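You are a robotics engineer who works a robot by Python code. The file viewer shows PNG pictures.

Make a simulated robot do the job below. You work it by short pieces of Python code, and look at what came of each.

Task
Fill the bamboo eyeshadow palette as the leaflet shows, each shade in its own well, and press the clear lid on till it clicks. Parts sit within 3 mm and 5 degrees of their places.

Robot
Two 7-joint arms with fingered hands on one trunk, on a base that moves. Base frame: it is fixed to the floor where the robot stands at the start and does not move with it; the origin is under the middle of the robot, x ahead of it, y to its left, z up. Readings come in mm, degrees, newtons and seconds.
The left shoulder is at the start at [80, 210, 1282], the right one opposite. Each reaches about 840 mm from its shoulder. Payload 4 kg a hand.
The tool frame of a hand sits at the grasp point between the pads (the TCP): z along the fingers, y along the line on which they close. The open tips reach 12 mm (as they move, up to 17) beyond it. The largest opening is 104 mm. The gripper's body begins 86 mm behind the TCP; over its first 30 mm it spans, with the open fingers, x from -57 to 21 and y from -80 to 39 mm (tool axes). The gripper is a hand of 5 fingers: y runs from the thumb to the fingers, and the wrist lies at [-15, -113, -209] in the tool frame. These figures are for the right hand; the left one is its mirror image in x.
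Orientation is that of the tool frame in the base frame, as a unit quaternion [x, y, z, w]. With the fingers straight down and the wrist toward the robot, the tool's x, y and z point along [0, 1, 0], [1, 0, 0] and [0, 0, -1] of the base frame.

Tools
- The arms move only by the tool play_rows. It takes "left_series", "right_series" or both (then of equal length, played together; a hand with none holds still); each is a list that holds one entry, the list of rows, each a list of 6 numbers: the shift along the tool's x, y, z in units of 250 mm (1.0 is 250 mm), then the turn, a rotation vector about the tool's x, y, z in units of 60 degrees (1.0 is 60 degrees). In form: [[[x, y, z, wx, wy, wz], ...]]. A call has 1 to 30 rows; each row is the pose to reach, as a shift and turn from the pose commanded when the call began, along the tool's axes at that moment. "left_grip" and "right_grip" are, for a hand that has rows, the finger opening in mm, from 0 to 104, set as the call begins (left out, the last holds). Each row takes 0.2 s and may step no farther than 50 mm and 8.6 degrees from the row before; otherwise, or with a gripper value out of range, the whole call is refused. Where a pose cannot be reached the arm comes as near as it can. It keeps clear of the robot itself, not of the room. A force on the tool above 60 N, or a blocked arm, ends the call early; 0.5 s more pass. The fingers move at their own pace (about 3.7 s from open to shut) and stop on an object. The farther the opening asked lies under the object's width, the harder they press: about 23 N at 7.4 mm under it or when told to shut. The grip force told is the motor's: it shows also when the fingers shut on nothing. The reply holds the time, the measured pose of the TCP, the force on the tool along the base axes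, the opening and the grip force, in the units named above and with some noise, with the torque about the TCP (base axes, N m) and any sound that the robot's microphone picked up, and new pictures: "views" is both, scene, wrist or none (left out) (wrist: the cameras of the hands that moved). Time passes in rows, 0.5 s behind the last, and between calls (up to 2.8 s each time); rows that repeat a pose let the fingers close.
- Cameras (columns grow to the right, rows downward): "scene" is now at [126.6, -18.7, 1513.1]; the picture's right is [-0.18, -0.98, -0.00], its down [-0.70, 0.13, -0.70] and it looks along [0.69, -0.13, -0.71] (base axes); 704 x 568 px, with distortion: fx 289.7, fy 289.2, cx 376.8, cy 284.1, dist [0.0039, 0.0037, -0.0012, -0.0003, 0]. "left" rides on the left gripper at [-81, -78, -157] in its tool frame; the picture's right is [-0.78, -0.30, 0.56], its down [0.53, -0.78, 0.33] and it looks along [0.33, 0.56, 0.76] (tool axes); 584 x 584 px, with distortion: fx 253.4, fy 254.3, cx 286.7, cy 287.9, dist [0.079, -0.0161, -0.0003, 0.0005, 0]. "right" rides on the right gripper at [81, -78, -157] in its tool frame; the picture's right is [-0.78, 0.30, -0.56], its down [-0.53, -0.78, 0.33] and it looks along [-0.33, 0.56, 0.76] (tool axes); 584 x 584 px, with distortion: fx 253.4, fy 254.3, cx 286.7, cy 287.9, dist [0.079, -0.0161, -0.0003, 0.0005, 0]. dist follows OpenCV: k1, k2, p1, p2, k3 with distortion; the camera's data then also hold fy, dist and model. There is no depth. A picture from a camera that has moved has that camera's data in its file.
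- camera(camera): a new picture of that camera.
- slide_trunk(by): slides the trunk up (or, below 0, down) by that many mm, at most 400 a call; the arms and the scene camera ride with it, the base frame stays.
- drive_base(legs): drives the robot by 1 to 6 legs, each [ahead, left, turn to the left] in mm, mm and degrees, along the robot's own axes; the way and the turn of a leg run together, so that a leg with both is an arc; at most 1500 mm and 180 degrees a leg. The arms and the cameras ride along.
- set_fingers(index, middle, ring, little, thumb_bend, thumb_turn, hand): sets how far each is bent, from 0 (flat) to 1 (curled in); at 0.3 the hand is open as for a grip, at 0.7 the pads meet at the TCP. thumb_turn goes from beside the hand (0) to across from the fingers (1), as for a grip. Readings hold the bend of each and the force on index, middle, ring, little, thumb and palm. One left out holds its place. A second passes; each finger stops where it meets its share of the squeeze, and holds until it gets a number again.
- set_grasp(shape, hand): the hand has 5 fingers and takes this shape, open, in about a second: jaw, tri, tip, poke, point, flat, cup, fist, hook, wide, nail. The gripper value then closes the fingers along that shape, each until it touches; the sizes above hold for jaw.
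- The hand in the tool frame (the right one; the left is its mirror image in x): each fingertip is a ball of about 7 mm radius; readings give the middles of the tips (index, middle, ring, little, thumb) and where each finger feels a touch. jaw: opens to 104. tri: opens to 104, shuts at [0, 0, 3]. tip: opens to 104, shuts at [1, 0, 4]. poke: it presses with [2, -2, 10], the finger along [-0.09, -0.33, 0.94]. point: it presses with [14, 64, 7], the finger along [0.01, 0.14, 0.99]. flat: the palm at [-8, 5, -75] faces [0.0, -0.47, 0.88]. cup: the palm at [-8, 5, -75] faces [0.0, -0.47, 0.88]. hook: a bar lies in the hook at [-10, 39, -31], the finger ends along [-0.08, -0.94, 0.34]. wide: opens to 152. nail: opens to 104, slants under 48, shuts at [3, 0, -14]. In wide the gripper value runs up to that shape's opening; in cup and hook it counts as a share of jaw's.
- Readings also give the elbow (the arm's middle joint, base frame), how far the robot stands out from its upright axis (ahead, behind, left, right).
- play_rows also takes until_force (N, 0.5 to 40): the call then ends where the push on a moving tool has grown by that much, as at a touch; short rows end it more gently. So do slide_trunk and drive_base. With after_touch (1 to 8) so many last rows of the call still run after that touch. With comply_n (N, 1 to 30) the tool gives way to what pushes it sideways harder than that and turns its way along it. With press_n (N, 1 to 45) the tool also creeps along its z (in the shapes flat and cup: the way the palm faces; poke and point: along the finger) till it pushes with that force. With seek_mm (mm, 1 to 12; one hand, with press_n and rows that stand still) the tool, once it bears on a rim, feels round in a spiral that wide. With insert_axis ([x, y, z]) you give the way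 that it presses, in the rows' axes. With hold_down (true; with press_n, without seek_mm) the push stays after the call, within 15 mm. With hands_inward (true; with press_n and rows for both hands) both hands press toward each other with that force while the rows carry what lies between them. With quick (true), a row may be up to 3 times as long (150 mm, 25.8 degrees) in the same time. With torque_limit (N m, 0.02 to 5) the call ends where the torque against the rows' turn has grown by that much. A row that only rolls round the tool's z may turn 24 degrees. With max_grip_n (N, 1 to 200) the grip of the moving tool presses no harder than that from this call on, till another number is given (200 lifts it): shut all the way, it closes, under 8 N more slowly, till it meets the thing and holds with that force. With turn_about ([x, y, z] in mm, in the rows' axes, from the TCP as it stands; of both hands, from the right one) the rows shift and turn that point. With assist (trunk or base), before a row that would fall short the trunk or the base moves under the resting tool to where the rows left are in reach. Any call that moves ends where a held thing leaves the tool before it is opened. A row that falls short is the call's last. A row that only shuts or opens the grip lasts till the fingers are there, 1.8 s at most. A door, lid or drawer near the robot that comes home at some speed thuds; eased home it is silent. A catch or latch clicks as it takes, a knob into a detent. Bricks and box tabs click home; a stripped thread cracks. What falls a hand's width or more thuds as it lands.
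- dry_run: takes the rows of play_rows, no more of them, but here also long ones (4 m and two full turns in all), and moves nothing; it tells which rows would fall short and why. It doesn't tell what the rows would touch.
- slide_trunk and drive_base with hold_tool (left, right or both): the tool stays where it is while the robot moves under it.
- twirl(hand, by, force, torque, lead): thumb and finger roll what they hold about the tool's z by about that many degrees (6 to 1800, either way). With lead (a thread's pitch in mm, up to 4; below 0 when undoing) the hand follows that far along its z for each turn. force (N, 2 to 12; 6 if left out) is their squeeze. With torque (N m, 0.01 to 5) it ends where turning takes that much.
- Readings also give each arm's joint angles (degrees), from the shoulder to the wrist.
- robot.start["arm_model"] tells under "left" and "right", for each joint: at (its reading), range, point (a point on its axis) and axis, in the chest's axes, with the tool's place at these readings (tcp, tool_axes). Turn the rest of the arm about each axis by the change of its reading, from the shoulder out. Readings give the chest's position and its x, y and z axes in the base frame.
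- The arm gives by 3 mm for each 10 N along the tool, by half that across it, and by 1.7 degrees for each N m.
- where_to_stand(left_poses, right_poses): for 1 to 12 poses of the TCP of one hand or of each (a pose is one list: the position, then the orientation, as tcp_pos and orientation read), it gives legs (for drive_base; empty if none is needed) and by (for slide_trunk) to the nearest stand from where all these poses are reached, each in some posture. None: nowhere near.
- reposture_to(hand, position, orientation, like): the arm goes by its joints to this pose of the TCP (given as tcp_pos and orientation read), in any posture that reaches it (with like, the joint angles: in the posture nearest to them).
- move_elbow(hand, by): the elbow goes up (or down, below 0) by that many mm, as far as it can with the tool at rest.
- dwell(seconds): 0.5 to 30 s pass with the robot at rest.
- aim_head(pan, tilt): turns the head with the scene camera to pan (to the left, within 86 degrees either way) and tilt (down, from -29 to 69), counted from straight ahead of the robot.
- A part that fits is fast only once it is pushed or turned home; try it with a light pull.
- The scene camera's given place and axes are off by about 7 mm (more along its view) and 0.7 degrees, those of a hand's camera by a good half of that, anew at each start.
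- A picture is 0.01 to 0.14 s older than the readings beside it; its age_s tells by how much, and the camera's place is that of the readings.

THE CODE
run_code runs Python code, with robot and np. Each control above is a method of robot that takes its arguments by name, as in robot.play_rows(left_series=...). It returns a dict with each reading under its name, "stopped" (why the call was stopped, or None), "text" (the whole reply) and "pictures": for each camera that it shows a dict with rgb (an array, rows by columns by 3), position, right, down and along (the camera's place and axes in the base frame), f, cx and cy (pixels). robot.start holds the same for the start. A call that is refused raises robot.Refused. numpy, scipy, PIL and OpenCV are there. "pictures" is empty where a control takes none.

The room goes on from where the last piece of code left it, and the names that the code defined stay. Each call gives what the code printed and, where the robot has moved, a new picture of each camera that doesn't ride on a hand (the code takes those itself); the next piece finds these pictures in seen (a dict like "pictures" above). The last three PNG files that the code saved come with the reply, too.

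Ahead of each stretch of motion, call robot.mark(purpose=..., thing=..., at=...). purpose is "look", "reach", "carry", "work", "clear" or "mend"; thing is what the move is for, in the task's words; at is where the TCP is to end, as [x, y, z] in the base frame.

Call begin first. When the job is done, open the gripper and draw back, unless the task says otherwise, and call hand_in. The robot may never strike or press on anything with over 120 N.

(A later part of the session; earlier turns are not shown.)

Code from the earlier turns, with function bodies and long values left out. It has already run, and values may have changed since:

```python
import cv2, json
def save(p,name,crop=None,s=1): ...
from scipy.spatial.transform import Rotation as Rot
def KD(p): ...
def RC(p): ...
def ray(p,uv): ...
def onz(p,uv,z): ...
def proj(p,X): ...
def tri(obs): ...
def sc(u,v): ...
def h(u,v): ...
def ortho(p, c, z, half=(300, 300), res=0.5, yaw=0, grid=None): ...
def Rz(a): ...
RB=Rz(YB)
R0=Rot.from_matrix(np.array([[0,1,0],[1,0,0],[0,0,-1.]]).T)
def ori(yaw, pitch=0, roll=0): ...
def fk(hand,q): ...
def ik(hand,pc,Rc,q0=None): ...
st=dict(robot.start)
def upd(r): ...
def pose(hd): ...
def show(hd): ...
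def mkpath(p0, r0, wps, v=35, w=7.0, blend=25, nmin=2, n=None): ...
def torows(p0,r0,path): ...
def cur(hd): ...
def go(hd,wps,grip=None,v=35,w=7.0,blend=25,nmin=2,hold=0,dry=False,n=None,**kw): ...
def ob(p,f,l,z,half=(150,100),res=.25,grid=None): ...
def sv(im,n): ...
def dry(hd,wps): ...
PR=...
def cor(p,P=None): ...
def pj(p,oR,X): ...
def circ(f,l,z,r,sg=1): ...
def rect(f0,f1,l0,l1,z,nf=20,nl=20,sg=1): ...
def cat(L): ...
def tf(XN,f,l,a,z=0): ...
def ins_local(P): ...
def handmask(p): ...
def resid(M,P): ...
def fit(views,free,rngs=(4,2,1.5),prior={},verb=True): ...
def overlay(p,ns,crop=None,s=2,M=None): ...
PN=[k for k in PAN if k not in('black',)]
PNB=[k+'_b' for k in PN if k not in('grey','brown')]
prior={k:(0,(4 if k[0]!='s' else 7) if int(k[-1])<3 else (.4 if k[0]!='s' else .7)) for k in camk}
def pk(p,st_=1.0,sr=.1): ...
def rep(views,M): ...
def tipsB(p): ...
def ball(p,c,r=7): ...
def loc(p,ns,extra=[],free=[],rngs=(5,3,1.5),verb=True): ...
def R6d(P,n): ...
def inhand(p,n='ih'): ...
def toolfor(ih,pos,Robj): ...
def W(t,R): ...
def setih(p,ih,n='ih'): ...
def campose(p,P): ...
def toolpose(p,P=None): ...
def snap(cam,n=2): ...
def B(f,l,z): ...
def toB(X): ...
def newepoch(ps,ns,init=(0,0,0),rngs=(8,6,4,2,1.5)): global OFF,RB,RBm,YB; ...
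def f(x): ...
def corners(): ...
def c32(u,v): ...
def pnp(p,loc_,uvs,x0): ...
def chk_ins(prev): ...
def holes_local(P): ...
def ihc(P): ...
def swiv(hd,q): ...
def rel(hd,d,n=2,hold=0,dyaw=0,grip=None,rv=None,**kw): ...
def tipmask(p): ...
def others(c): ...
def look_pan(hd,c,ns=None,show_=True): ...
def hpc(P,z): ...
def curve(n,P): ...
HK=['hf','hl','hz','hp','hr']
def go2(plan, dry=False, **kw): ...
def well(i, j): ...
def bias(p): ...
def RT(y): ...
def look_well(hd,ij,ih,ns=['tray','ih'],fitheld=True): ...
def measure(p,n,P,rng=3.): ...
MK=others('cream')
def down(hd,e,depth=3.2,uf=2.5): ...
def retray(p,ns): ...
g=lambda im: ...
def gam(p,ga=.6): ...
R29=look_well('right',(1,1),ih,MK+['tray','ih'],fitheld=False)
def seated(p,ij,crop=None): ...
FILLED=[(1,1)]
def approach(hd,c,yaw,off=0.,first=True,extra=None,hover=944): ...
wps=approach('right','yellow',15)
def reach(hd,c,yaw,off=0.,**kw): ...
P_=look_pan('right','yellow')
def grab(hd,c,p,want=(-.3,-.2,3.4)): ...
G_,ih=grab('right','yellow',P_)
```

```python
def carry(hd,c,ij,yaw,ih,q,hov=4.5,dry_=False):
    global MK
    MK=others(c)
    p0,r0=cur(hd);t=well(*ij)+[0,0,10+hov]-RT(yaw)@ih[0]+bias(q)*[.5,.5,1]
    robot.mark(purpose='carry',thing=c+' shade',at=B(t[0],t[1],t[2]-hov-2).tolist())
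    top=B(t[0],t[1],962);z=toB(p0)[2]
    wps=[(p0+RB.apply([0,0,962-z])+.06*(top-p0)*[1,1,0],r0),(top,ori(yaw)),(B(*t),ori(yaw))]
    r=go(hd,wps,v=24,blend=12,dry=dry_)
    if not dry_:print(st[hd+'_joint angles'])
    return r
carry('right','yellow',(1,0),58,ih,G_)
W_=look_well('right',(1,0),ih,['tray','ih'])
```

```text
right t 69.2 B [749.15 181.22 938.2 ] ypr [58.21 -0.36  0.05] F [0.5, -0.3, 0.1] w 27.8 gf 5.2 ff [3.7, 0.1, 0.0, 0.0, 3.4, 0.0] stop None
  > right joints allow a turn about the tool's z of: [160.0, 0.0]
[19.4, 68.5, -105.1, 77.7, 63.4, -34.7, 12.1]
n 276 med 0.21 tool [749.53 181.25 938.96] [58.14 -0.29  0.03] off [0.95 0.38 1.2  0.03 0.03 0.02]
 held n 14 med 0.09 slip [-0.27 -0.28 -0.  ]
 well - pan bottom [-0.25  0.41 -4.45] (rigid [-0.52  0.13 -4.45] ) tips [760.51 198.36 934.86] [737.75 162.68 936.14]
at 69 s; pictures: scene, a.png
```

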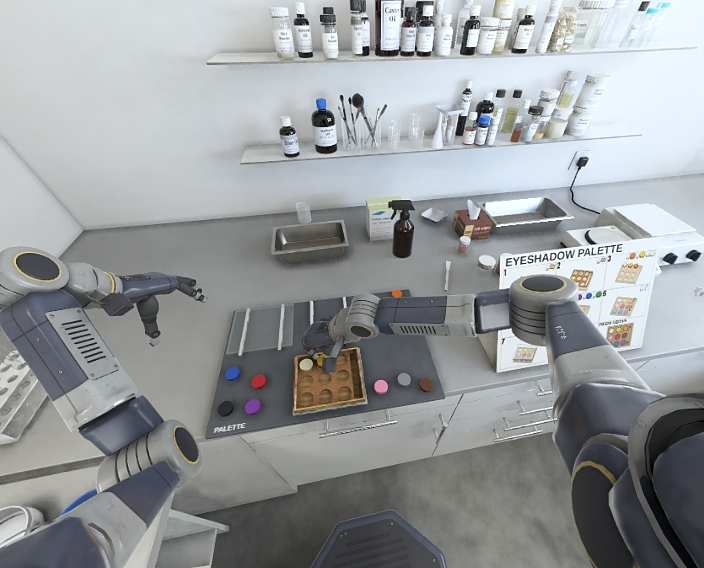

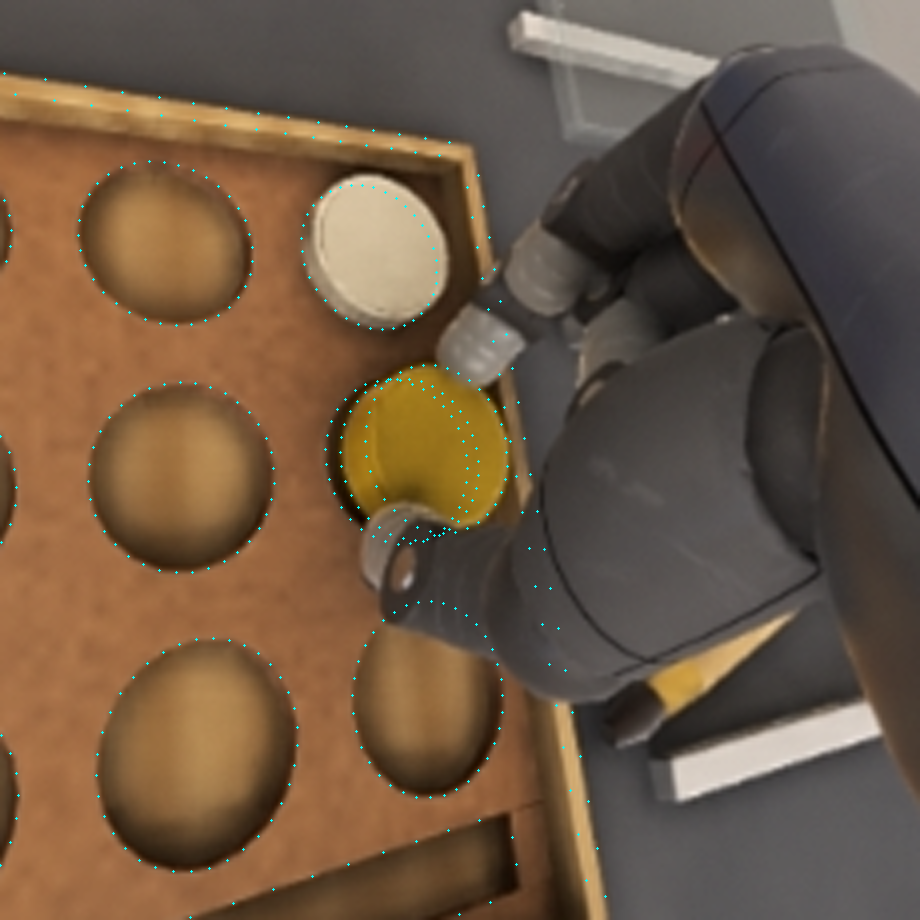

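```python
def look_well(hd,ij,ih,fitheld=True,p=None):
    p=p or snap(hd);pk(p);tipmask(p);setih(p,ih,'h');base=p['mask'].copy();ns=MK+['tray','ih']
    def cover():
        oR=campose(p,PR);m=base.copy();pts=[np.vstack([curve('held',PR)[0],curve('held_b',PR)[0]])]+[np.vstack([circ(*well(*w)[:2],926.7,16.3)[0],circ(*well(*w),16.5)[0]]) for w in FILLED]
        for X in pts:
            hull=cv2.convexHull(pj(p,oR,X).round().astype(np.int32));cv2.fillPoly(m,[hull],1);cv2.polylines(m,[hull],True,1,5)
        p['mask']=m
    cover();fit([(p,ns)],pk(p,.9,.06),(5,3),prior,False);setih(p,ih,'h');cover()
    pr=dict(prior);pr.update({k:(PR[k],s) for k,s in(('tf',1),('tl',1),('ta',.3),('ihf',1),('ihl',1),('iha',.3))})
    M=fit([(p,ns)],pk(p,.9,.06)+['tf','tl','ta','ihf','ihl','iha'],(3,2,1.5),pr,False);setih(p,ih,'h');p['mask2']=p['mask'];p['mask']=base
    t,R=toolpose(p);Mi=[m for m in M if m['n']=='ih']
    print('n',len(Mi[0]['i']),'med',np.median(abs(np.concatenate(resid(Mi,PR)))).round(2),'tool',t,(Rot.from_matrix(R)*R0.inv()).as_euler('ZYX',degrees=True),'off',np.array([PR['p%d_%d'%(p['id'],i)] for i in range(6)]),'tray/ins',np.array([PR[k] for k in('tf','tl','ta','ihf','ihl','iha')]))
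    bot=lambda:np.array([PR['hf'],PR['hl'],PR['hz']])+R6d(PR,'h')@[0,0,-10]
    b0=bot()
    crop=(215,275,355,415) if hd=='right' else (218,280,358,420)
    sv(overlay(gam(p,.75),['tray','ih','held','held_b'],crop,6),'a.png')
    if fitheld:
        pr=dict(prior);pr.update(hz=(PR['hz'],.15),hp=(PR['hp'],1),hr=(PR['hr'],1))
        M=fit([(p,['held','held_b'])],HK,(3,1.5),pr,False);print(' held n',[len(m['i']) for m in M],'med',np.median(abs(np.concatenate(resid(M,PR)))).round(2),'slip',bot()-b0)
    p['err']=well(*ij)-bot();p['err0']=well(*ij)-b0;T=tipsB(p)
    print(' well - pan bottom',p['err'],'(rigid',p['err0'],') tips',T[0],T[4]);return p
W_=look_well('right',(1,0),ih,p=W_)
```

```text
n 185 med 0.1 tool [749.31 181.26 939.05] [58.16 -0.26  0.05] off [ 0.82  0.4   1.37  0.02 -0.01  0.01] tray/ins [704.98 170.55  -0.23 704.86 180.9  179.78]
 held n [13, 10] med 0.11 slip [-0.15 -0.2  -0.01]
 well - pan bottom [-0.3   0.39 -4.54] (rigid [-0.44  0.19 -4.55] ) tips [760.28 198.36 934.95] [737.54 162.69 936.25]
at 69 s; pictures: a.png
```

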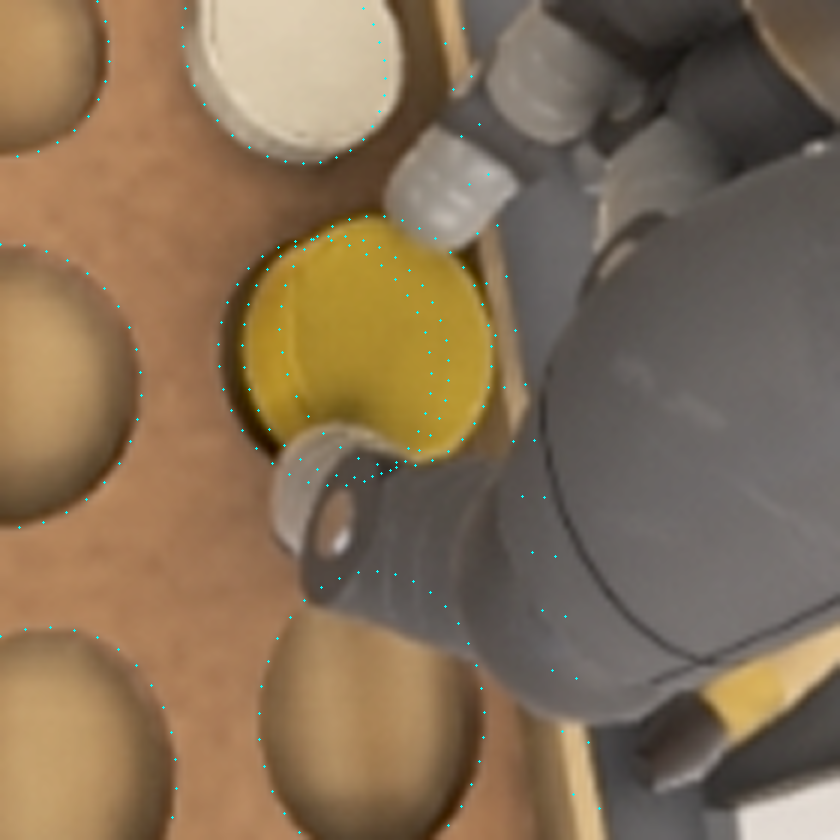

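```python
def lower(hd,ij,ih,p,depth=None):
    e=(p['err']+p['err0'])/2;T=tipsB(p);free=toolpose(p)[0][2]-932.5
    dz=-(free-.1) if depth is None else e[2]-depth
    assert np.hypot(*e[:2])<3 and -12<dz<0
    p0,r0=cur(hd)
    go(hd,[(p0+RB.apply([e[0],e[1],min(0,e[2]+2)]),r0),(p0+RB.apply([e[0],e[1],dz]),r0)],v=3.5,blend=.1,until_force=2.5)
    return look_well(hd,ij,ih)
W2_=lower('right',(1,0),ih,W_);print(st['right_touch'])
```

```text
right t 70.3 B [747.76 180.67 931.1 ] ypr [58.06 -0.26  0.26] F [-0.2, 0.3, 0.9] w 27.8 gf 5.5 ff [3.9, 0.0, 0.1, 0.0, 3.5, 0.0] stop None
  > right joints allow a turn about the tool's z of: [150.0, 0.0]
n 175 med 0.08 tool [748.52 181.54 932.48] [58.11 -0.27  0.16] off [ 0.48  1.11  0.63  0.03  0.01 -0.01] tray/ins [704.98 170.51  -0.26 704.88 180.83 179.79]
 held n [14, 8] med 0.25 slip [ 0.06 -0.13 -0.01]
 well - pan bottom [ 0.32 -0.04  2.03] (rigid [ 0.38 -0.17  2.02] ) tips [759.5  198.64 928.38] [736.73 162.98 929.68]
[[0.4, 14.6, 5.0], None, None, None, [-0.3, -17.0, 5.6]]
at 70 s; pictures: scene, a.png
```

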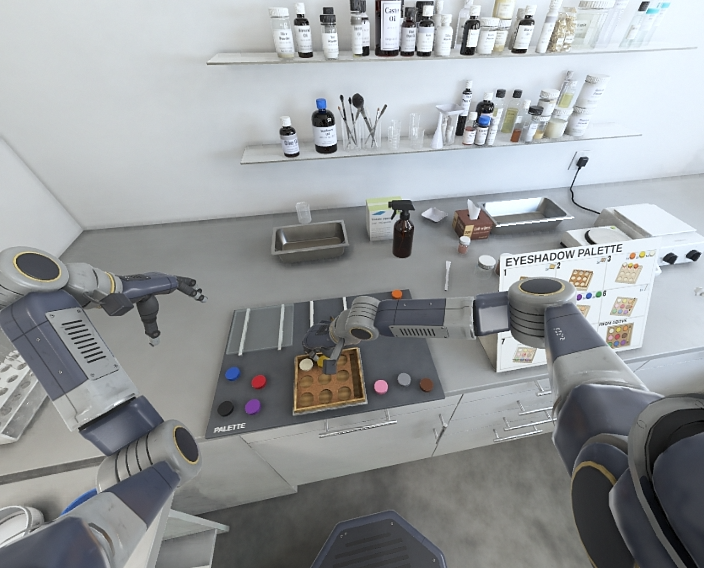

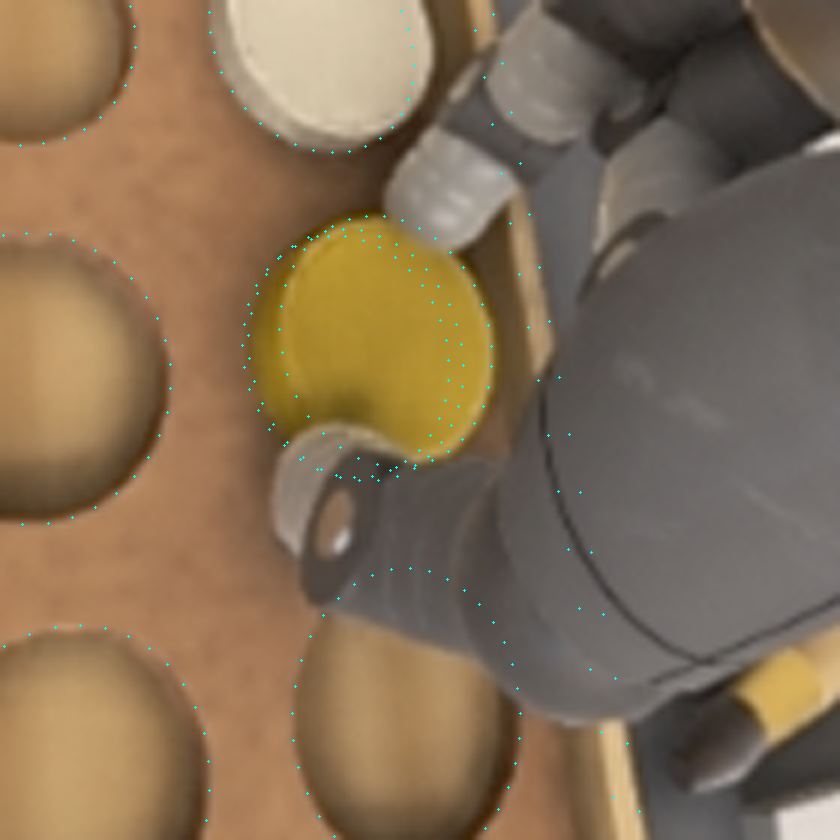

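```python
DONE=['cream']
def others(c): return [n for n in PN+PNB+['r0','r1'] if n.split('_')[0] not in DONE+[c]]
def release(hd,c,ij,ih):
    robot.mark(purpose='clear',thing=c+' shade',at=(cur(hd)[0]+[0,0,30]).tolist())
    rel(hd,(0,0,0),1,grip=34)
    p=look_well(hd,ij,ih,fitheld=False);seated(p,ij,(215,275,355,415));DONE.append(c);FILLED.append(ij)
    import shutil;shutil.copy('a.png','seat.png');return p
def reach(hd,c,yaw,off=0.,**kw):
    p0,r0=cur(hd);wps=approach(hd,c,yaw,off,False);z=toB(p0)[2]
    if z<960:wps=[(p0+RB.apply([0,0,966-z]),r0)]+wps
    return go(hd,wps,v=32,blend=14,**kw)
E_=release('right','yellow',(1,0),ih)
assert PR['hz']<927.8
r=reach('right','orange',20)
P_=look_pan('right','orange');print(st['right_joint angles'],toB(st['right_elbow']))
```

```text
right t 71.4 B [747.89 180.61 931.2 ] ypr [58.11 -0.26  0.  ] F [0.3, 0.1, 0.4] w 34.6 gf 0.1 ff [0.1, 0.1, 0.1, 0.0, 0.0, 0.0] stop None
  tips [-0.1, 24.5, 3.9] [-0.1, -25.2, 2.5] M [0.01, -0.01, 0.01]
  > right_mean force: [-0.02, 0.07, -0.18]
n 175 med 0.09 tool [748.7  181.52 932.66] [58.1  -0.26  0.13] off [ 0.52  1.15  0.59  0.03  0.   -0.  ] tray/ins [705.01 170.51  -0.26 704.91 180.84 179.79]
 well - pan bottom [ 0.23 -0.12  1.85] (rigid [ 0.23 -0.12  1.85] ) tips [761.74 202.28 928.87] [735.47 160.08 930.04]
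n 20 med 0.102 hf=748.84(0.48) hl=180.58(0.28) hz=925.98(1.00) hp=-1.46(3.94) hr=-0.10(2.78)
well [748.76 180.68 920.78]
right t 74.5 B [948.28 -53.05 944.2 ] ypr [19.92  0.    0.16] F [-0.7, 0.3, -0.1] w 34.9 gf 0.0 ff [0.0, 0.0, 0.0, 0.1, 0.1, 0.0] stop None
  > right joints allow a turn about the tool's z of: [0.0, 0.0]
n 73 med 0.085 orangef=949.54(0.26) orangel=-53.72(0.25)
tool [948.21 -52.63 945.22] [20.01 -0.06  0.08] off [-1.02  1.58  0.25  0.01 -0.03  0.02]
tips [971.27 -44.33 941.35] [924.57 -61.34 942.69] pan in tool [-1.52  0.85 22.55]
[26.7, 70.3, -95.3, 43.8, 79.0, -35.1, 1.2] [ 582.78 -228.31 1246.6 ]
at 75 s; pictures: scene, seat.png, a.png
```

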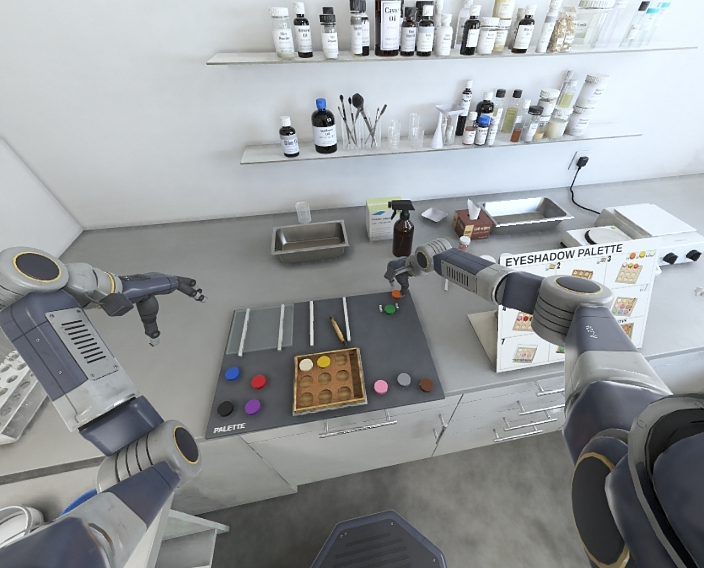

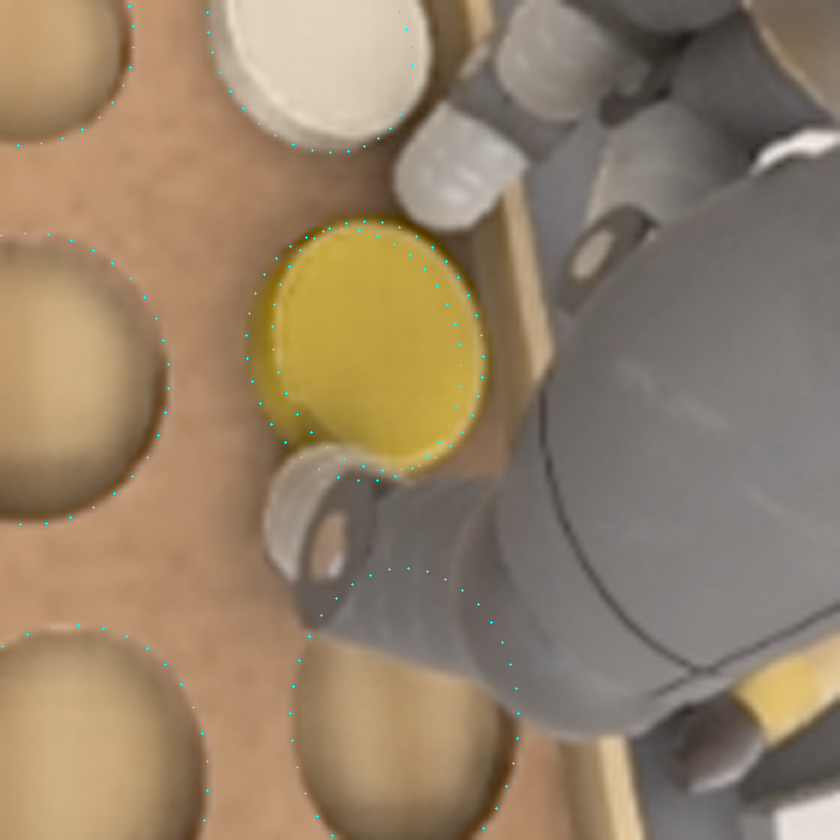

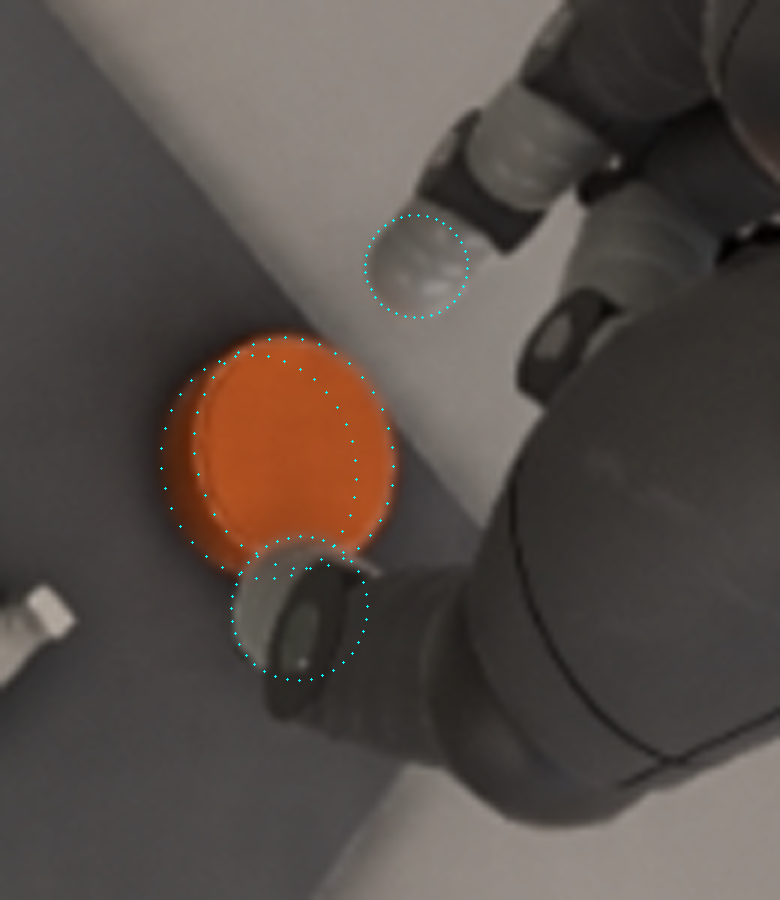

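```python
def grab(hd,c,p,want=(-.1,-.3,3.5)):
    t,R=toolpose(p);d=np.array([PR[c+'f'],PR[c+'l'],PR['zp']])-R@want-t
    assert np.hypot(*d[:2])<4,d
    p0,r0=cur(hd);go(hd,[(p0+RB.apply(d*[1,1,.5]),r0),(p0+RB.apply(d),r0)],v=9,blend=3,grip=40)
    q=look_pan(hd,c,show_=False)
    t,R=toolpose(q);d=np.array([PR[c+'f'],PR[c+'l'],PR['zp']])-R@want-t;print('residual',d)
    assert np.linalg.norm(d)<2.5
    rel(hd,d*(np.abs(d)>.8),1,grip=20,max_grip_n=5)
    q=look_pan(hd,c)
    PR.update(hf=PR[c+'f'],hl=PR[c+'l'],hz=PR['zp'],ha=0.,hp=0.,hr=0.)
    fit([(q,['held'])],['hf','hl'],(2,1.5),prior,False)
    ih=inhand(q,'h');print('in hand',ih[0])
    import shutil;shutil.copy('a.png','grip.png')
    assert 24<st[hd+'_width']<32 and st[hd+'_finger forces'][0]>2 and st[hd+'_finger forces'][4]>2
    return q,ih
G_,ih=grab('right','orange',P_)
carry('right','orange',(1,-1),56,ih,G_)
W_=look_well('right',(1,-1),ih)
```

```text
right t 75.6 B [950.99 -54.99 923.7 ] ypr [19.92  0.08  0.24] F [-0.5, 0.1, -0.1] w 39.6 gf 0.0 ff [0.1, 0.0, 0.1, 0.1, 0.0, 0.1] stop None
  > right joints allow a turn about the tool's z of: [0.0, 0.0]
n 74 med 0.065 orangef=949.35(0.23) orangel=-53.76(0.21)
tool [950.87 -53.77 924.44] [20.   -0.08  0.2 ] off [ 0.01  0.66 -0.79  0.   -0.    0.01]
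tips [976.   -43.55 921.28] [924.76 -62.41 921.6 ] pan in tool [ 0.52 -1.43  1.77]
residual [-1.28  0.19  1.73]
right t 76.3 B [951.15 -55.14 925.  ] ypr [19.92  0.    0.16] F [0.6, -0.6, 0.0] w 27.6 gf 4.9 ff [1.3, 0.0, 0.1, 0.1, 1.3, 0.0] stop None
  tips [0.1, 20.9, 4.4] [0.0, -23.0, 2.8] M [0.0, -0.02, -0.01]
  > right_touch: [[0.5, 14.8, 4.1], -, -, -, [0.0, -16.0, 3.1]]
n 67 med 0.094 orangef=949.77(0.30) orangel=-54.12(0.24)
tool [950.37 -54.22 926.08] [19.96  0.03  0.12] off [-0.48  2.75  0.09  0.03 -0.03  0.02]
tips [969.98 -46.98 921.67] [928.75 -62.06 923.29] pan in tool [ 0.28 -0.53  3.42]
in hand [ 0.42 -0.53  3.42]
Traceback (most recent call last):
  File "code58", line 17, in <module>
    G_,ih=grab('right','orange',P_)
          ~~~~^^^^^^^^^^^^^^^^^^^^^
  File "code58", line 15, in grab
    assert 24<st[hd+'_width']<32 and st[hd+'_finger forces'][0]>2 and st[hd+'_finger forces'][4]>2
           ^^^^^^^^^^^^^^^^^^^^^^^^^^^^^^^^^^^^^^^^^^^^^^^^^^^^^^^^^^^^^^^^^^^^^^^^^^^^^^^^^^^^^^^
AssertionError
at 76 s; pictures: scene, a.png, grip.png
```

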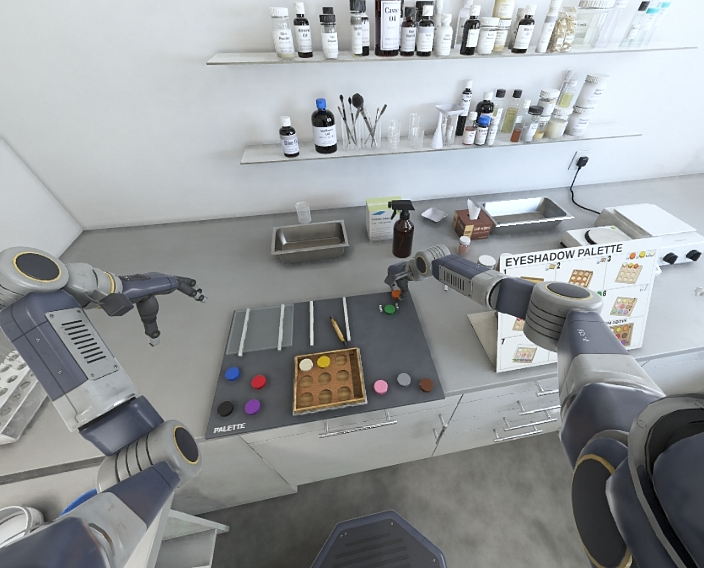

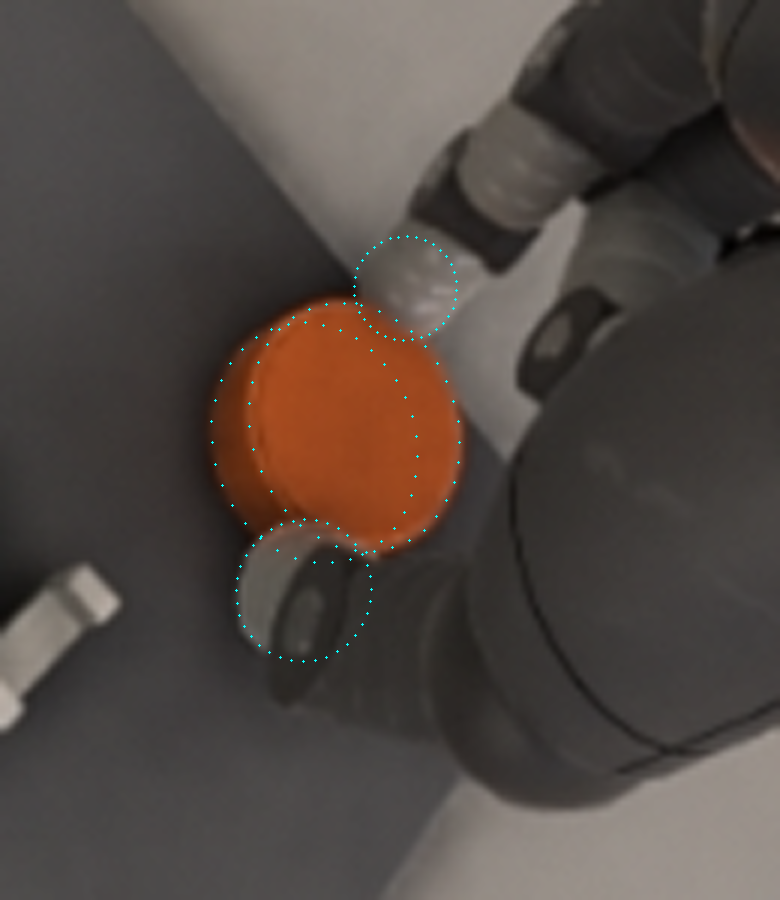

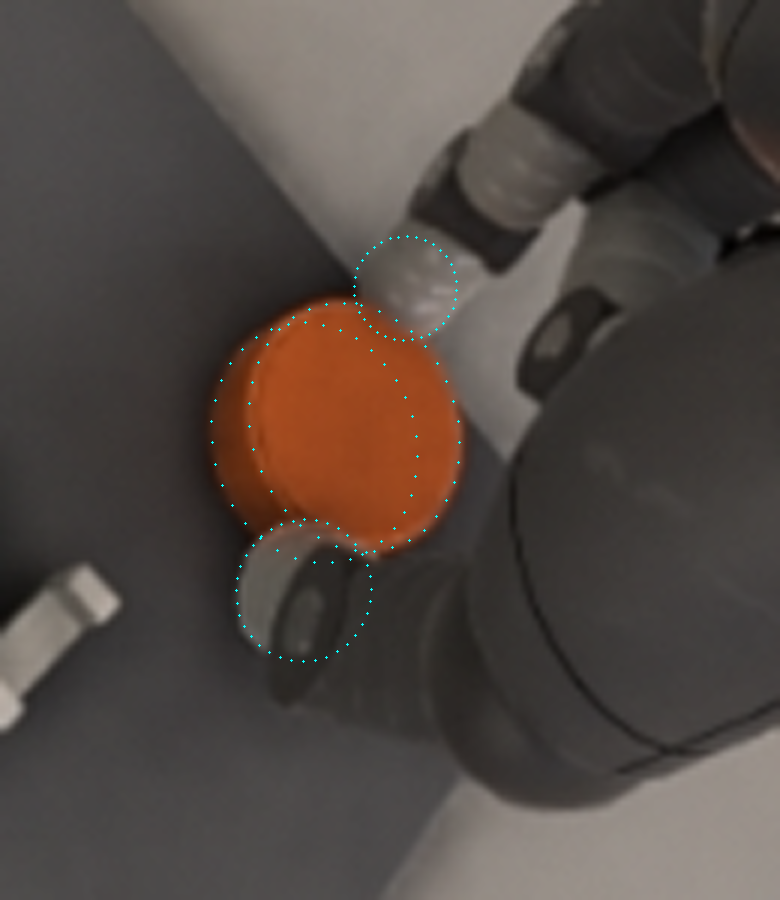

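```python
def held_at_grip(hd,c):
    q=look_pan(hd,c)
    PR.update(hf=PR[c+'f'],hl=PR[c+'l'],hz=PR['zp'],ha=0.,hp=0.,hr=0.)
    fit([(q,['held','held_b'])],['hf','hl'],(2,1.5),prior,False)
    ih=inhand(q,'h');print('in hand',ih[0])
    import shutil;shutil.copy('a.png','grip.png');return q,ih
def grab(hd,c,p,want=(-.1,-.3,3.5)):
    t,R=toolpose(p);d=np.array([PR[c+'f'],PR[c+'l'],PR['zp']])-R@want-t
    assert np.hypot(*d[:2])<4,d
    p0,r0=cur(hd);go(hd,[(p0+RB.apply(d*[1,1,.5]),r0),(p0+RB.apply(d+[0,0,.3]),r0)],v=9,blend=3,grip=40)
    q=look_pan(hd,c,show_=False)
    t,R=toolpose(q);d=np.array([PR[c+'f'],PR[c+'l'],PR['zp']])-R@want-t;print('residual',d)
    assert np.linalg.norm(d)<2.8
    d=d*(np.abs(d)>[1.2,1.2,.7])
    rel(hd,d,1,hold=2 if d.any() else 0,grip=20,max_grip_n=5)
    assert 24<st[hd+'_width']<32 and st[hd+'_finger forces'][0]>1 and st[hd+'_finger forces'][4]>1
    return held_at_grip(hd,c)
G_,ih=held_at_grip('right','orange')
carry('right','orange',(1,-1),56,ih,G_)
W_=look_well('right',(1,-1),ih)
```

```text
n 68 med 0.076 orangef=949.74(0.29) orangel=-54.12(0.23)
tool [950.37 -54.21 926.08] [19.96  0.03  0.12] off [-0.49  2.75  0.09  0.03 -0.03  0.02]
tips [969.97 -46.98 921.67] [928.75 -62.06 923.29] pan in tool [ 0.3  -0.56  3.42]
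in hand [ 0.36 -0.47  3.42]
right t 79.7 B [748.48 136.4  938.2 ] ypr [55.9   0.05 -0.15] F [0.4, 0.4, 0.3] w 27.2 gf 4.7 ff [5.1, 0.0, 0.0, 0.0, 5.1, 0.1] stop None
  > right joints allow a turn about the tool's z of: [180.0, 0.0]
[27.4, 68.9, -107.3, 82.5, 62.9, -34.5, 11.2]
n 133 med 0.1 tool [749.15 137.08 939.64] [56.05  0.05 -0.12] off [ 0.66  1.15  0.64  0.02 -0.04  0.01] tray/ins [705.14 170.86  -0.18 704.95 181.12 179.84]
 held n [12, 11] med 0.06 slip [-0.25 -0.81  0.  ]
 well - pan bottom [ 0.3   1.1  -5.44] (rigid [ 0.05  0.29 -5.44] ) tips [759.72 153.11 935.53] [736.31 118.   936.86]
at 80 s; pictures: scene, grip.png, a.png
```

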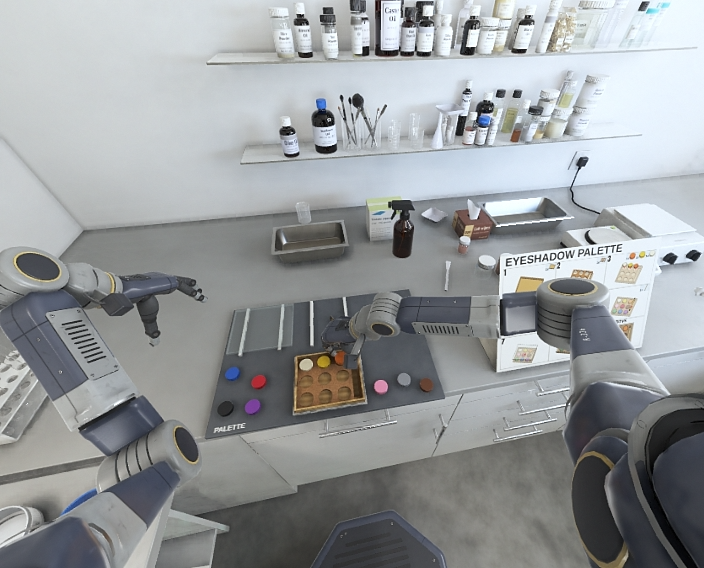

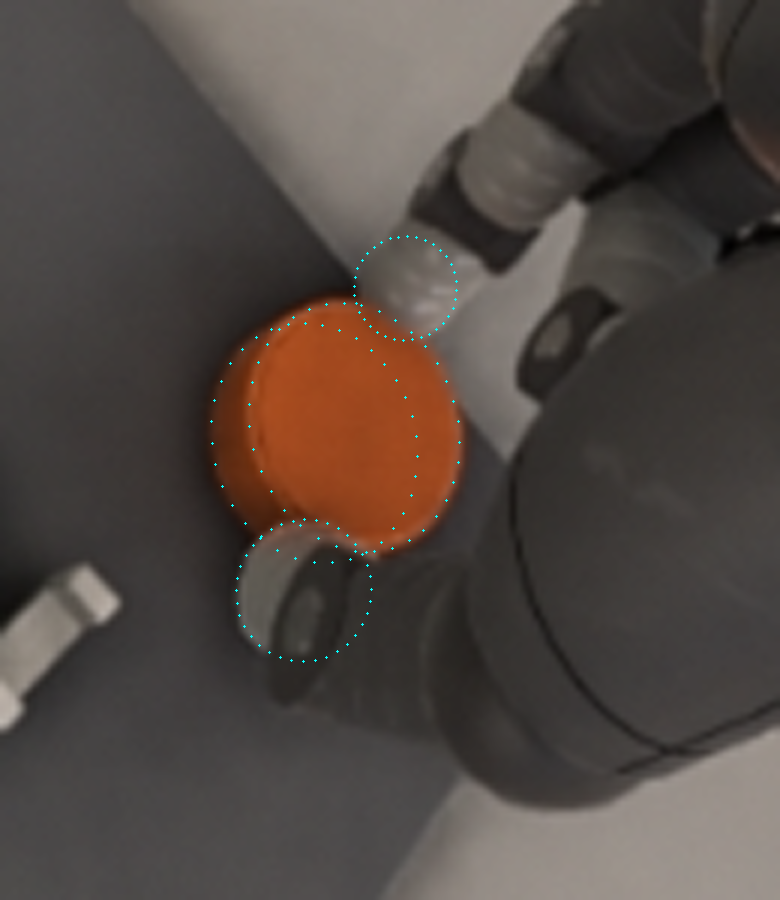

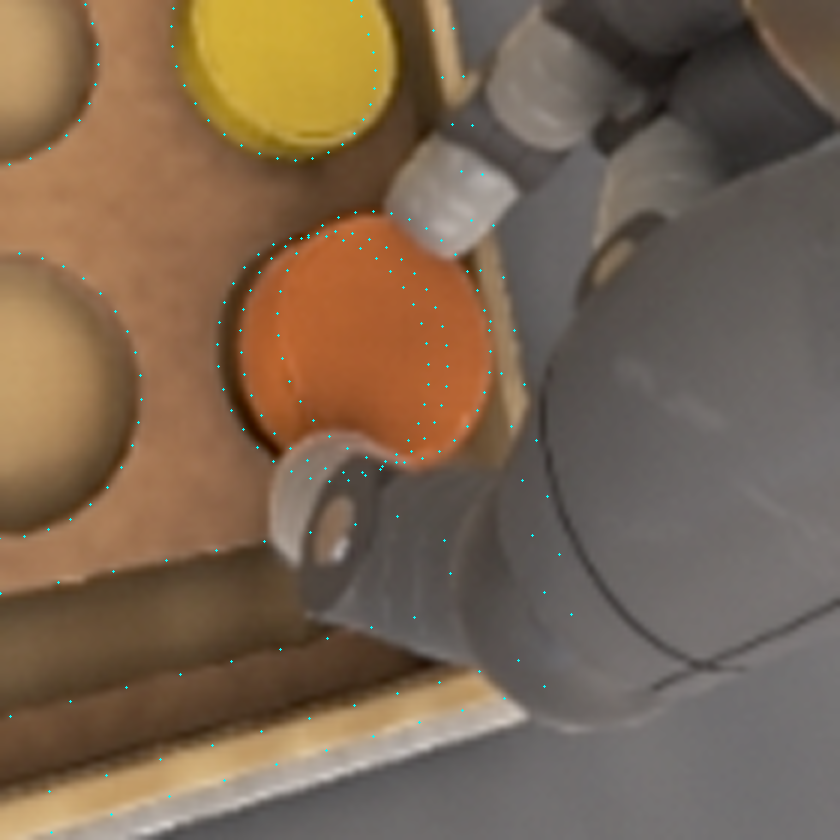

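```python
def lower(hd,ij,p,zc=932.6):
    ih=inhand(p,'h');e=p['err'];dz=zc-toolpose(p)[0][2]
    assert np.hypot(*e[:2])<3 and -12<dz<0
    p0,r0=cur(hd)
    go(hd,[(p0+RB.apply([e[0],e[1],min(0,e[2]+2)]),r0),(p0+RB.apply([e[0],e[1],dz]),r0)],v=3.5,blend=.1,until_force=2.5)
    return look_well(hd,ij,ih),ih
W2_,ih=lower('right',(1,-1),W_);print(st['right_touch'])
```

```text
right t 80.9 B [748.22 137.59 932.1 ] ypr [55.9  0.   0. ] F [0.6, 0.1, -0.5] w 27.2 gf 5.1 ff [5.8, 0.0, 0.0, 0.0, 5.2, 0.1] stop None
  > right joints allow a turn about the tool's z of: [180.0, 0.0]
n 127 med 0.1 tool [749.57 138.65 932.54] [56.04 -0.01 -0.06] off [ 0.73  0.52  0.24 -0.06  0.04  0.  ] tray/ins [705.07 170.76  -0.18 704.94 181.04 179.87]
 held n [14, 11] med 0.08 slip [ 0.18  0.03 -0.01]
 well - pan bottom [-0.27 -0.57  1.67] (rigid [-0.1  -0.54  1.66] ) tips [760.14 154.68 928.44] [736.73 119.57 929.73]
[[0.0, 15.0, 5.2], None, None, None, [-0.2, -17.3, 2.6]]
at 81 s; pictures: scene, a.png
```

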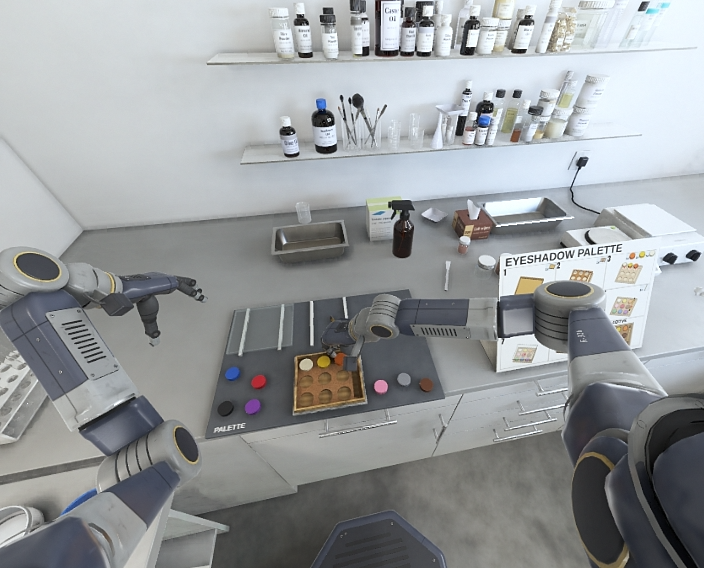

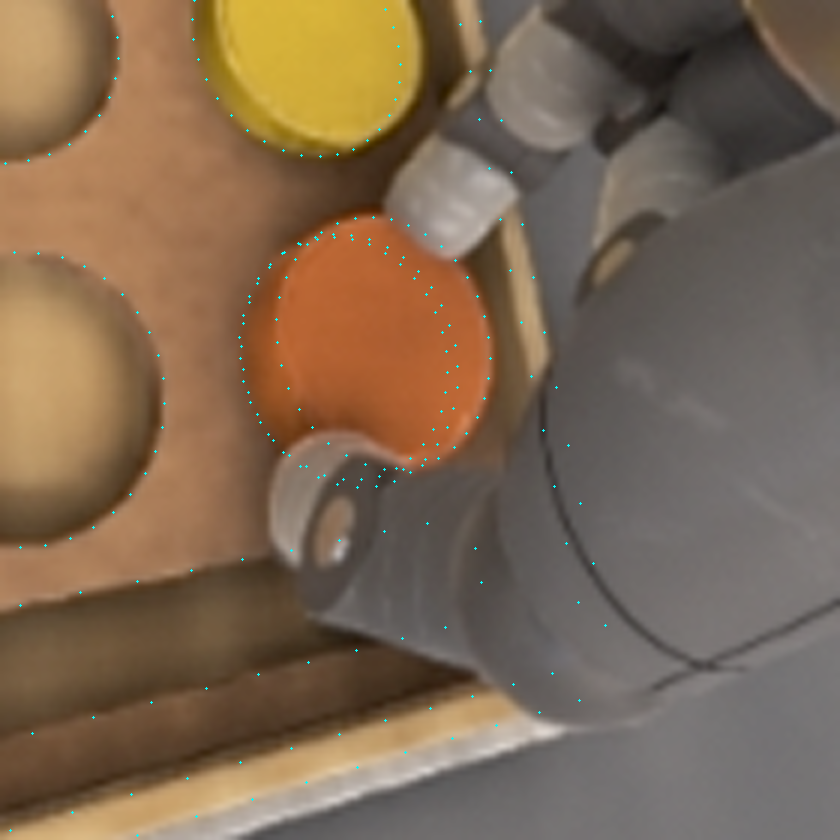

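```python
E_=release('right','orange',(1,-1),ih)
assert PR['hz']<927.8
r=reach('right','pink',30)
P_=look_pan('right','pink');print(st['right_joint angles'],toB(st['right_elbow']))
sv(overlay(P_,['pink','tray','ih']),'b.png')
```

```text
right t 82.0 B [748.12 137.01 932.2 ] ypr [55.9  0.   0. ] F [-0.8, -0.3, 0.4] w 32.1 gf 0.1 ff [0.6, 0.1, 0.1, 0.0, 0.0, 0.1] stop None
  tips [0.8, 21.5, 4.1] [0.4, -25.0, 2.9] M [0.0, -0.01, -0.01]
  > right_mean force: [-0.21, 0.08, 0.99]
  > right_touch: [[2.2, 23.1, 12.6], -, -, -, -]
n 126 med 0.1 tool [749.52 138.11 932.58] [56.05 -0.01 -0.05] off [ 0.78  0.52  0.18 -0.05  0.03  0.  ] tray/ins [705.19 170.85  -0.14 705.01 181.11 179.9 ]
 well - pan bottom [0.04 0.09 1.62] (rigid [0.04 0.09 1.62] ) tips [760.87 156.39 928.48] [735.23 117.59 929.67]
n 16 med 0.098 hf=748.81(0.48) hl=137.24(0.29) hz=925.82(1.10) hp=-4.44(4.69) hr=0.98(3.48)
well [748.78 137.18 920.78]
right t 84.0 B [660.38  50.54 942.9 ] ypr [29.97 -0.34  0.14] F [-0.6, -0.4, 0.2] w 34.9 gf 0.0 ff [0.0, 0.0, 0.1, 0.1, 0.0, 0.0] stop None
  > right joints allow a turn about the tool's z of: [80.0, -30.0]
n 230 med 0.089 pinkf=662.14(0.21) pinkl=49.81(0.20)
tool [660.83  50.78 942.81] [30.   -0.25  0.21] off [ 0.69 -0.02  0.37  0.01 -0.02  0.06]
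tips [681.98  62.78 938.52] [638.98  38.64 939.81] pan in tool [-1.57  0.57 20.15]
[54.9, 57.2, -117.0, 111.2, 21.1, -53.5, 50.4] [ 472.85 -307.46 1185.2 ]
at 84 s; pictures: scene, seat.png, a.png, b.png
```

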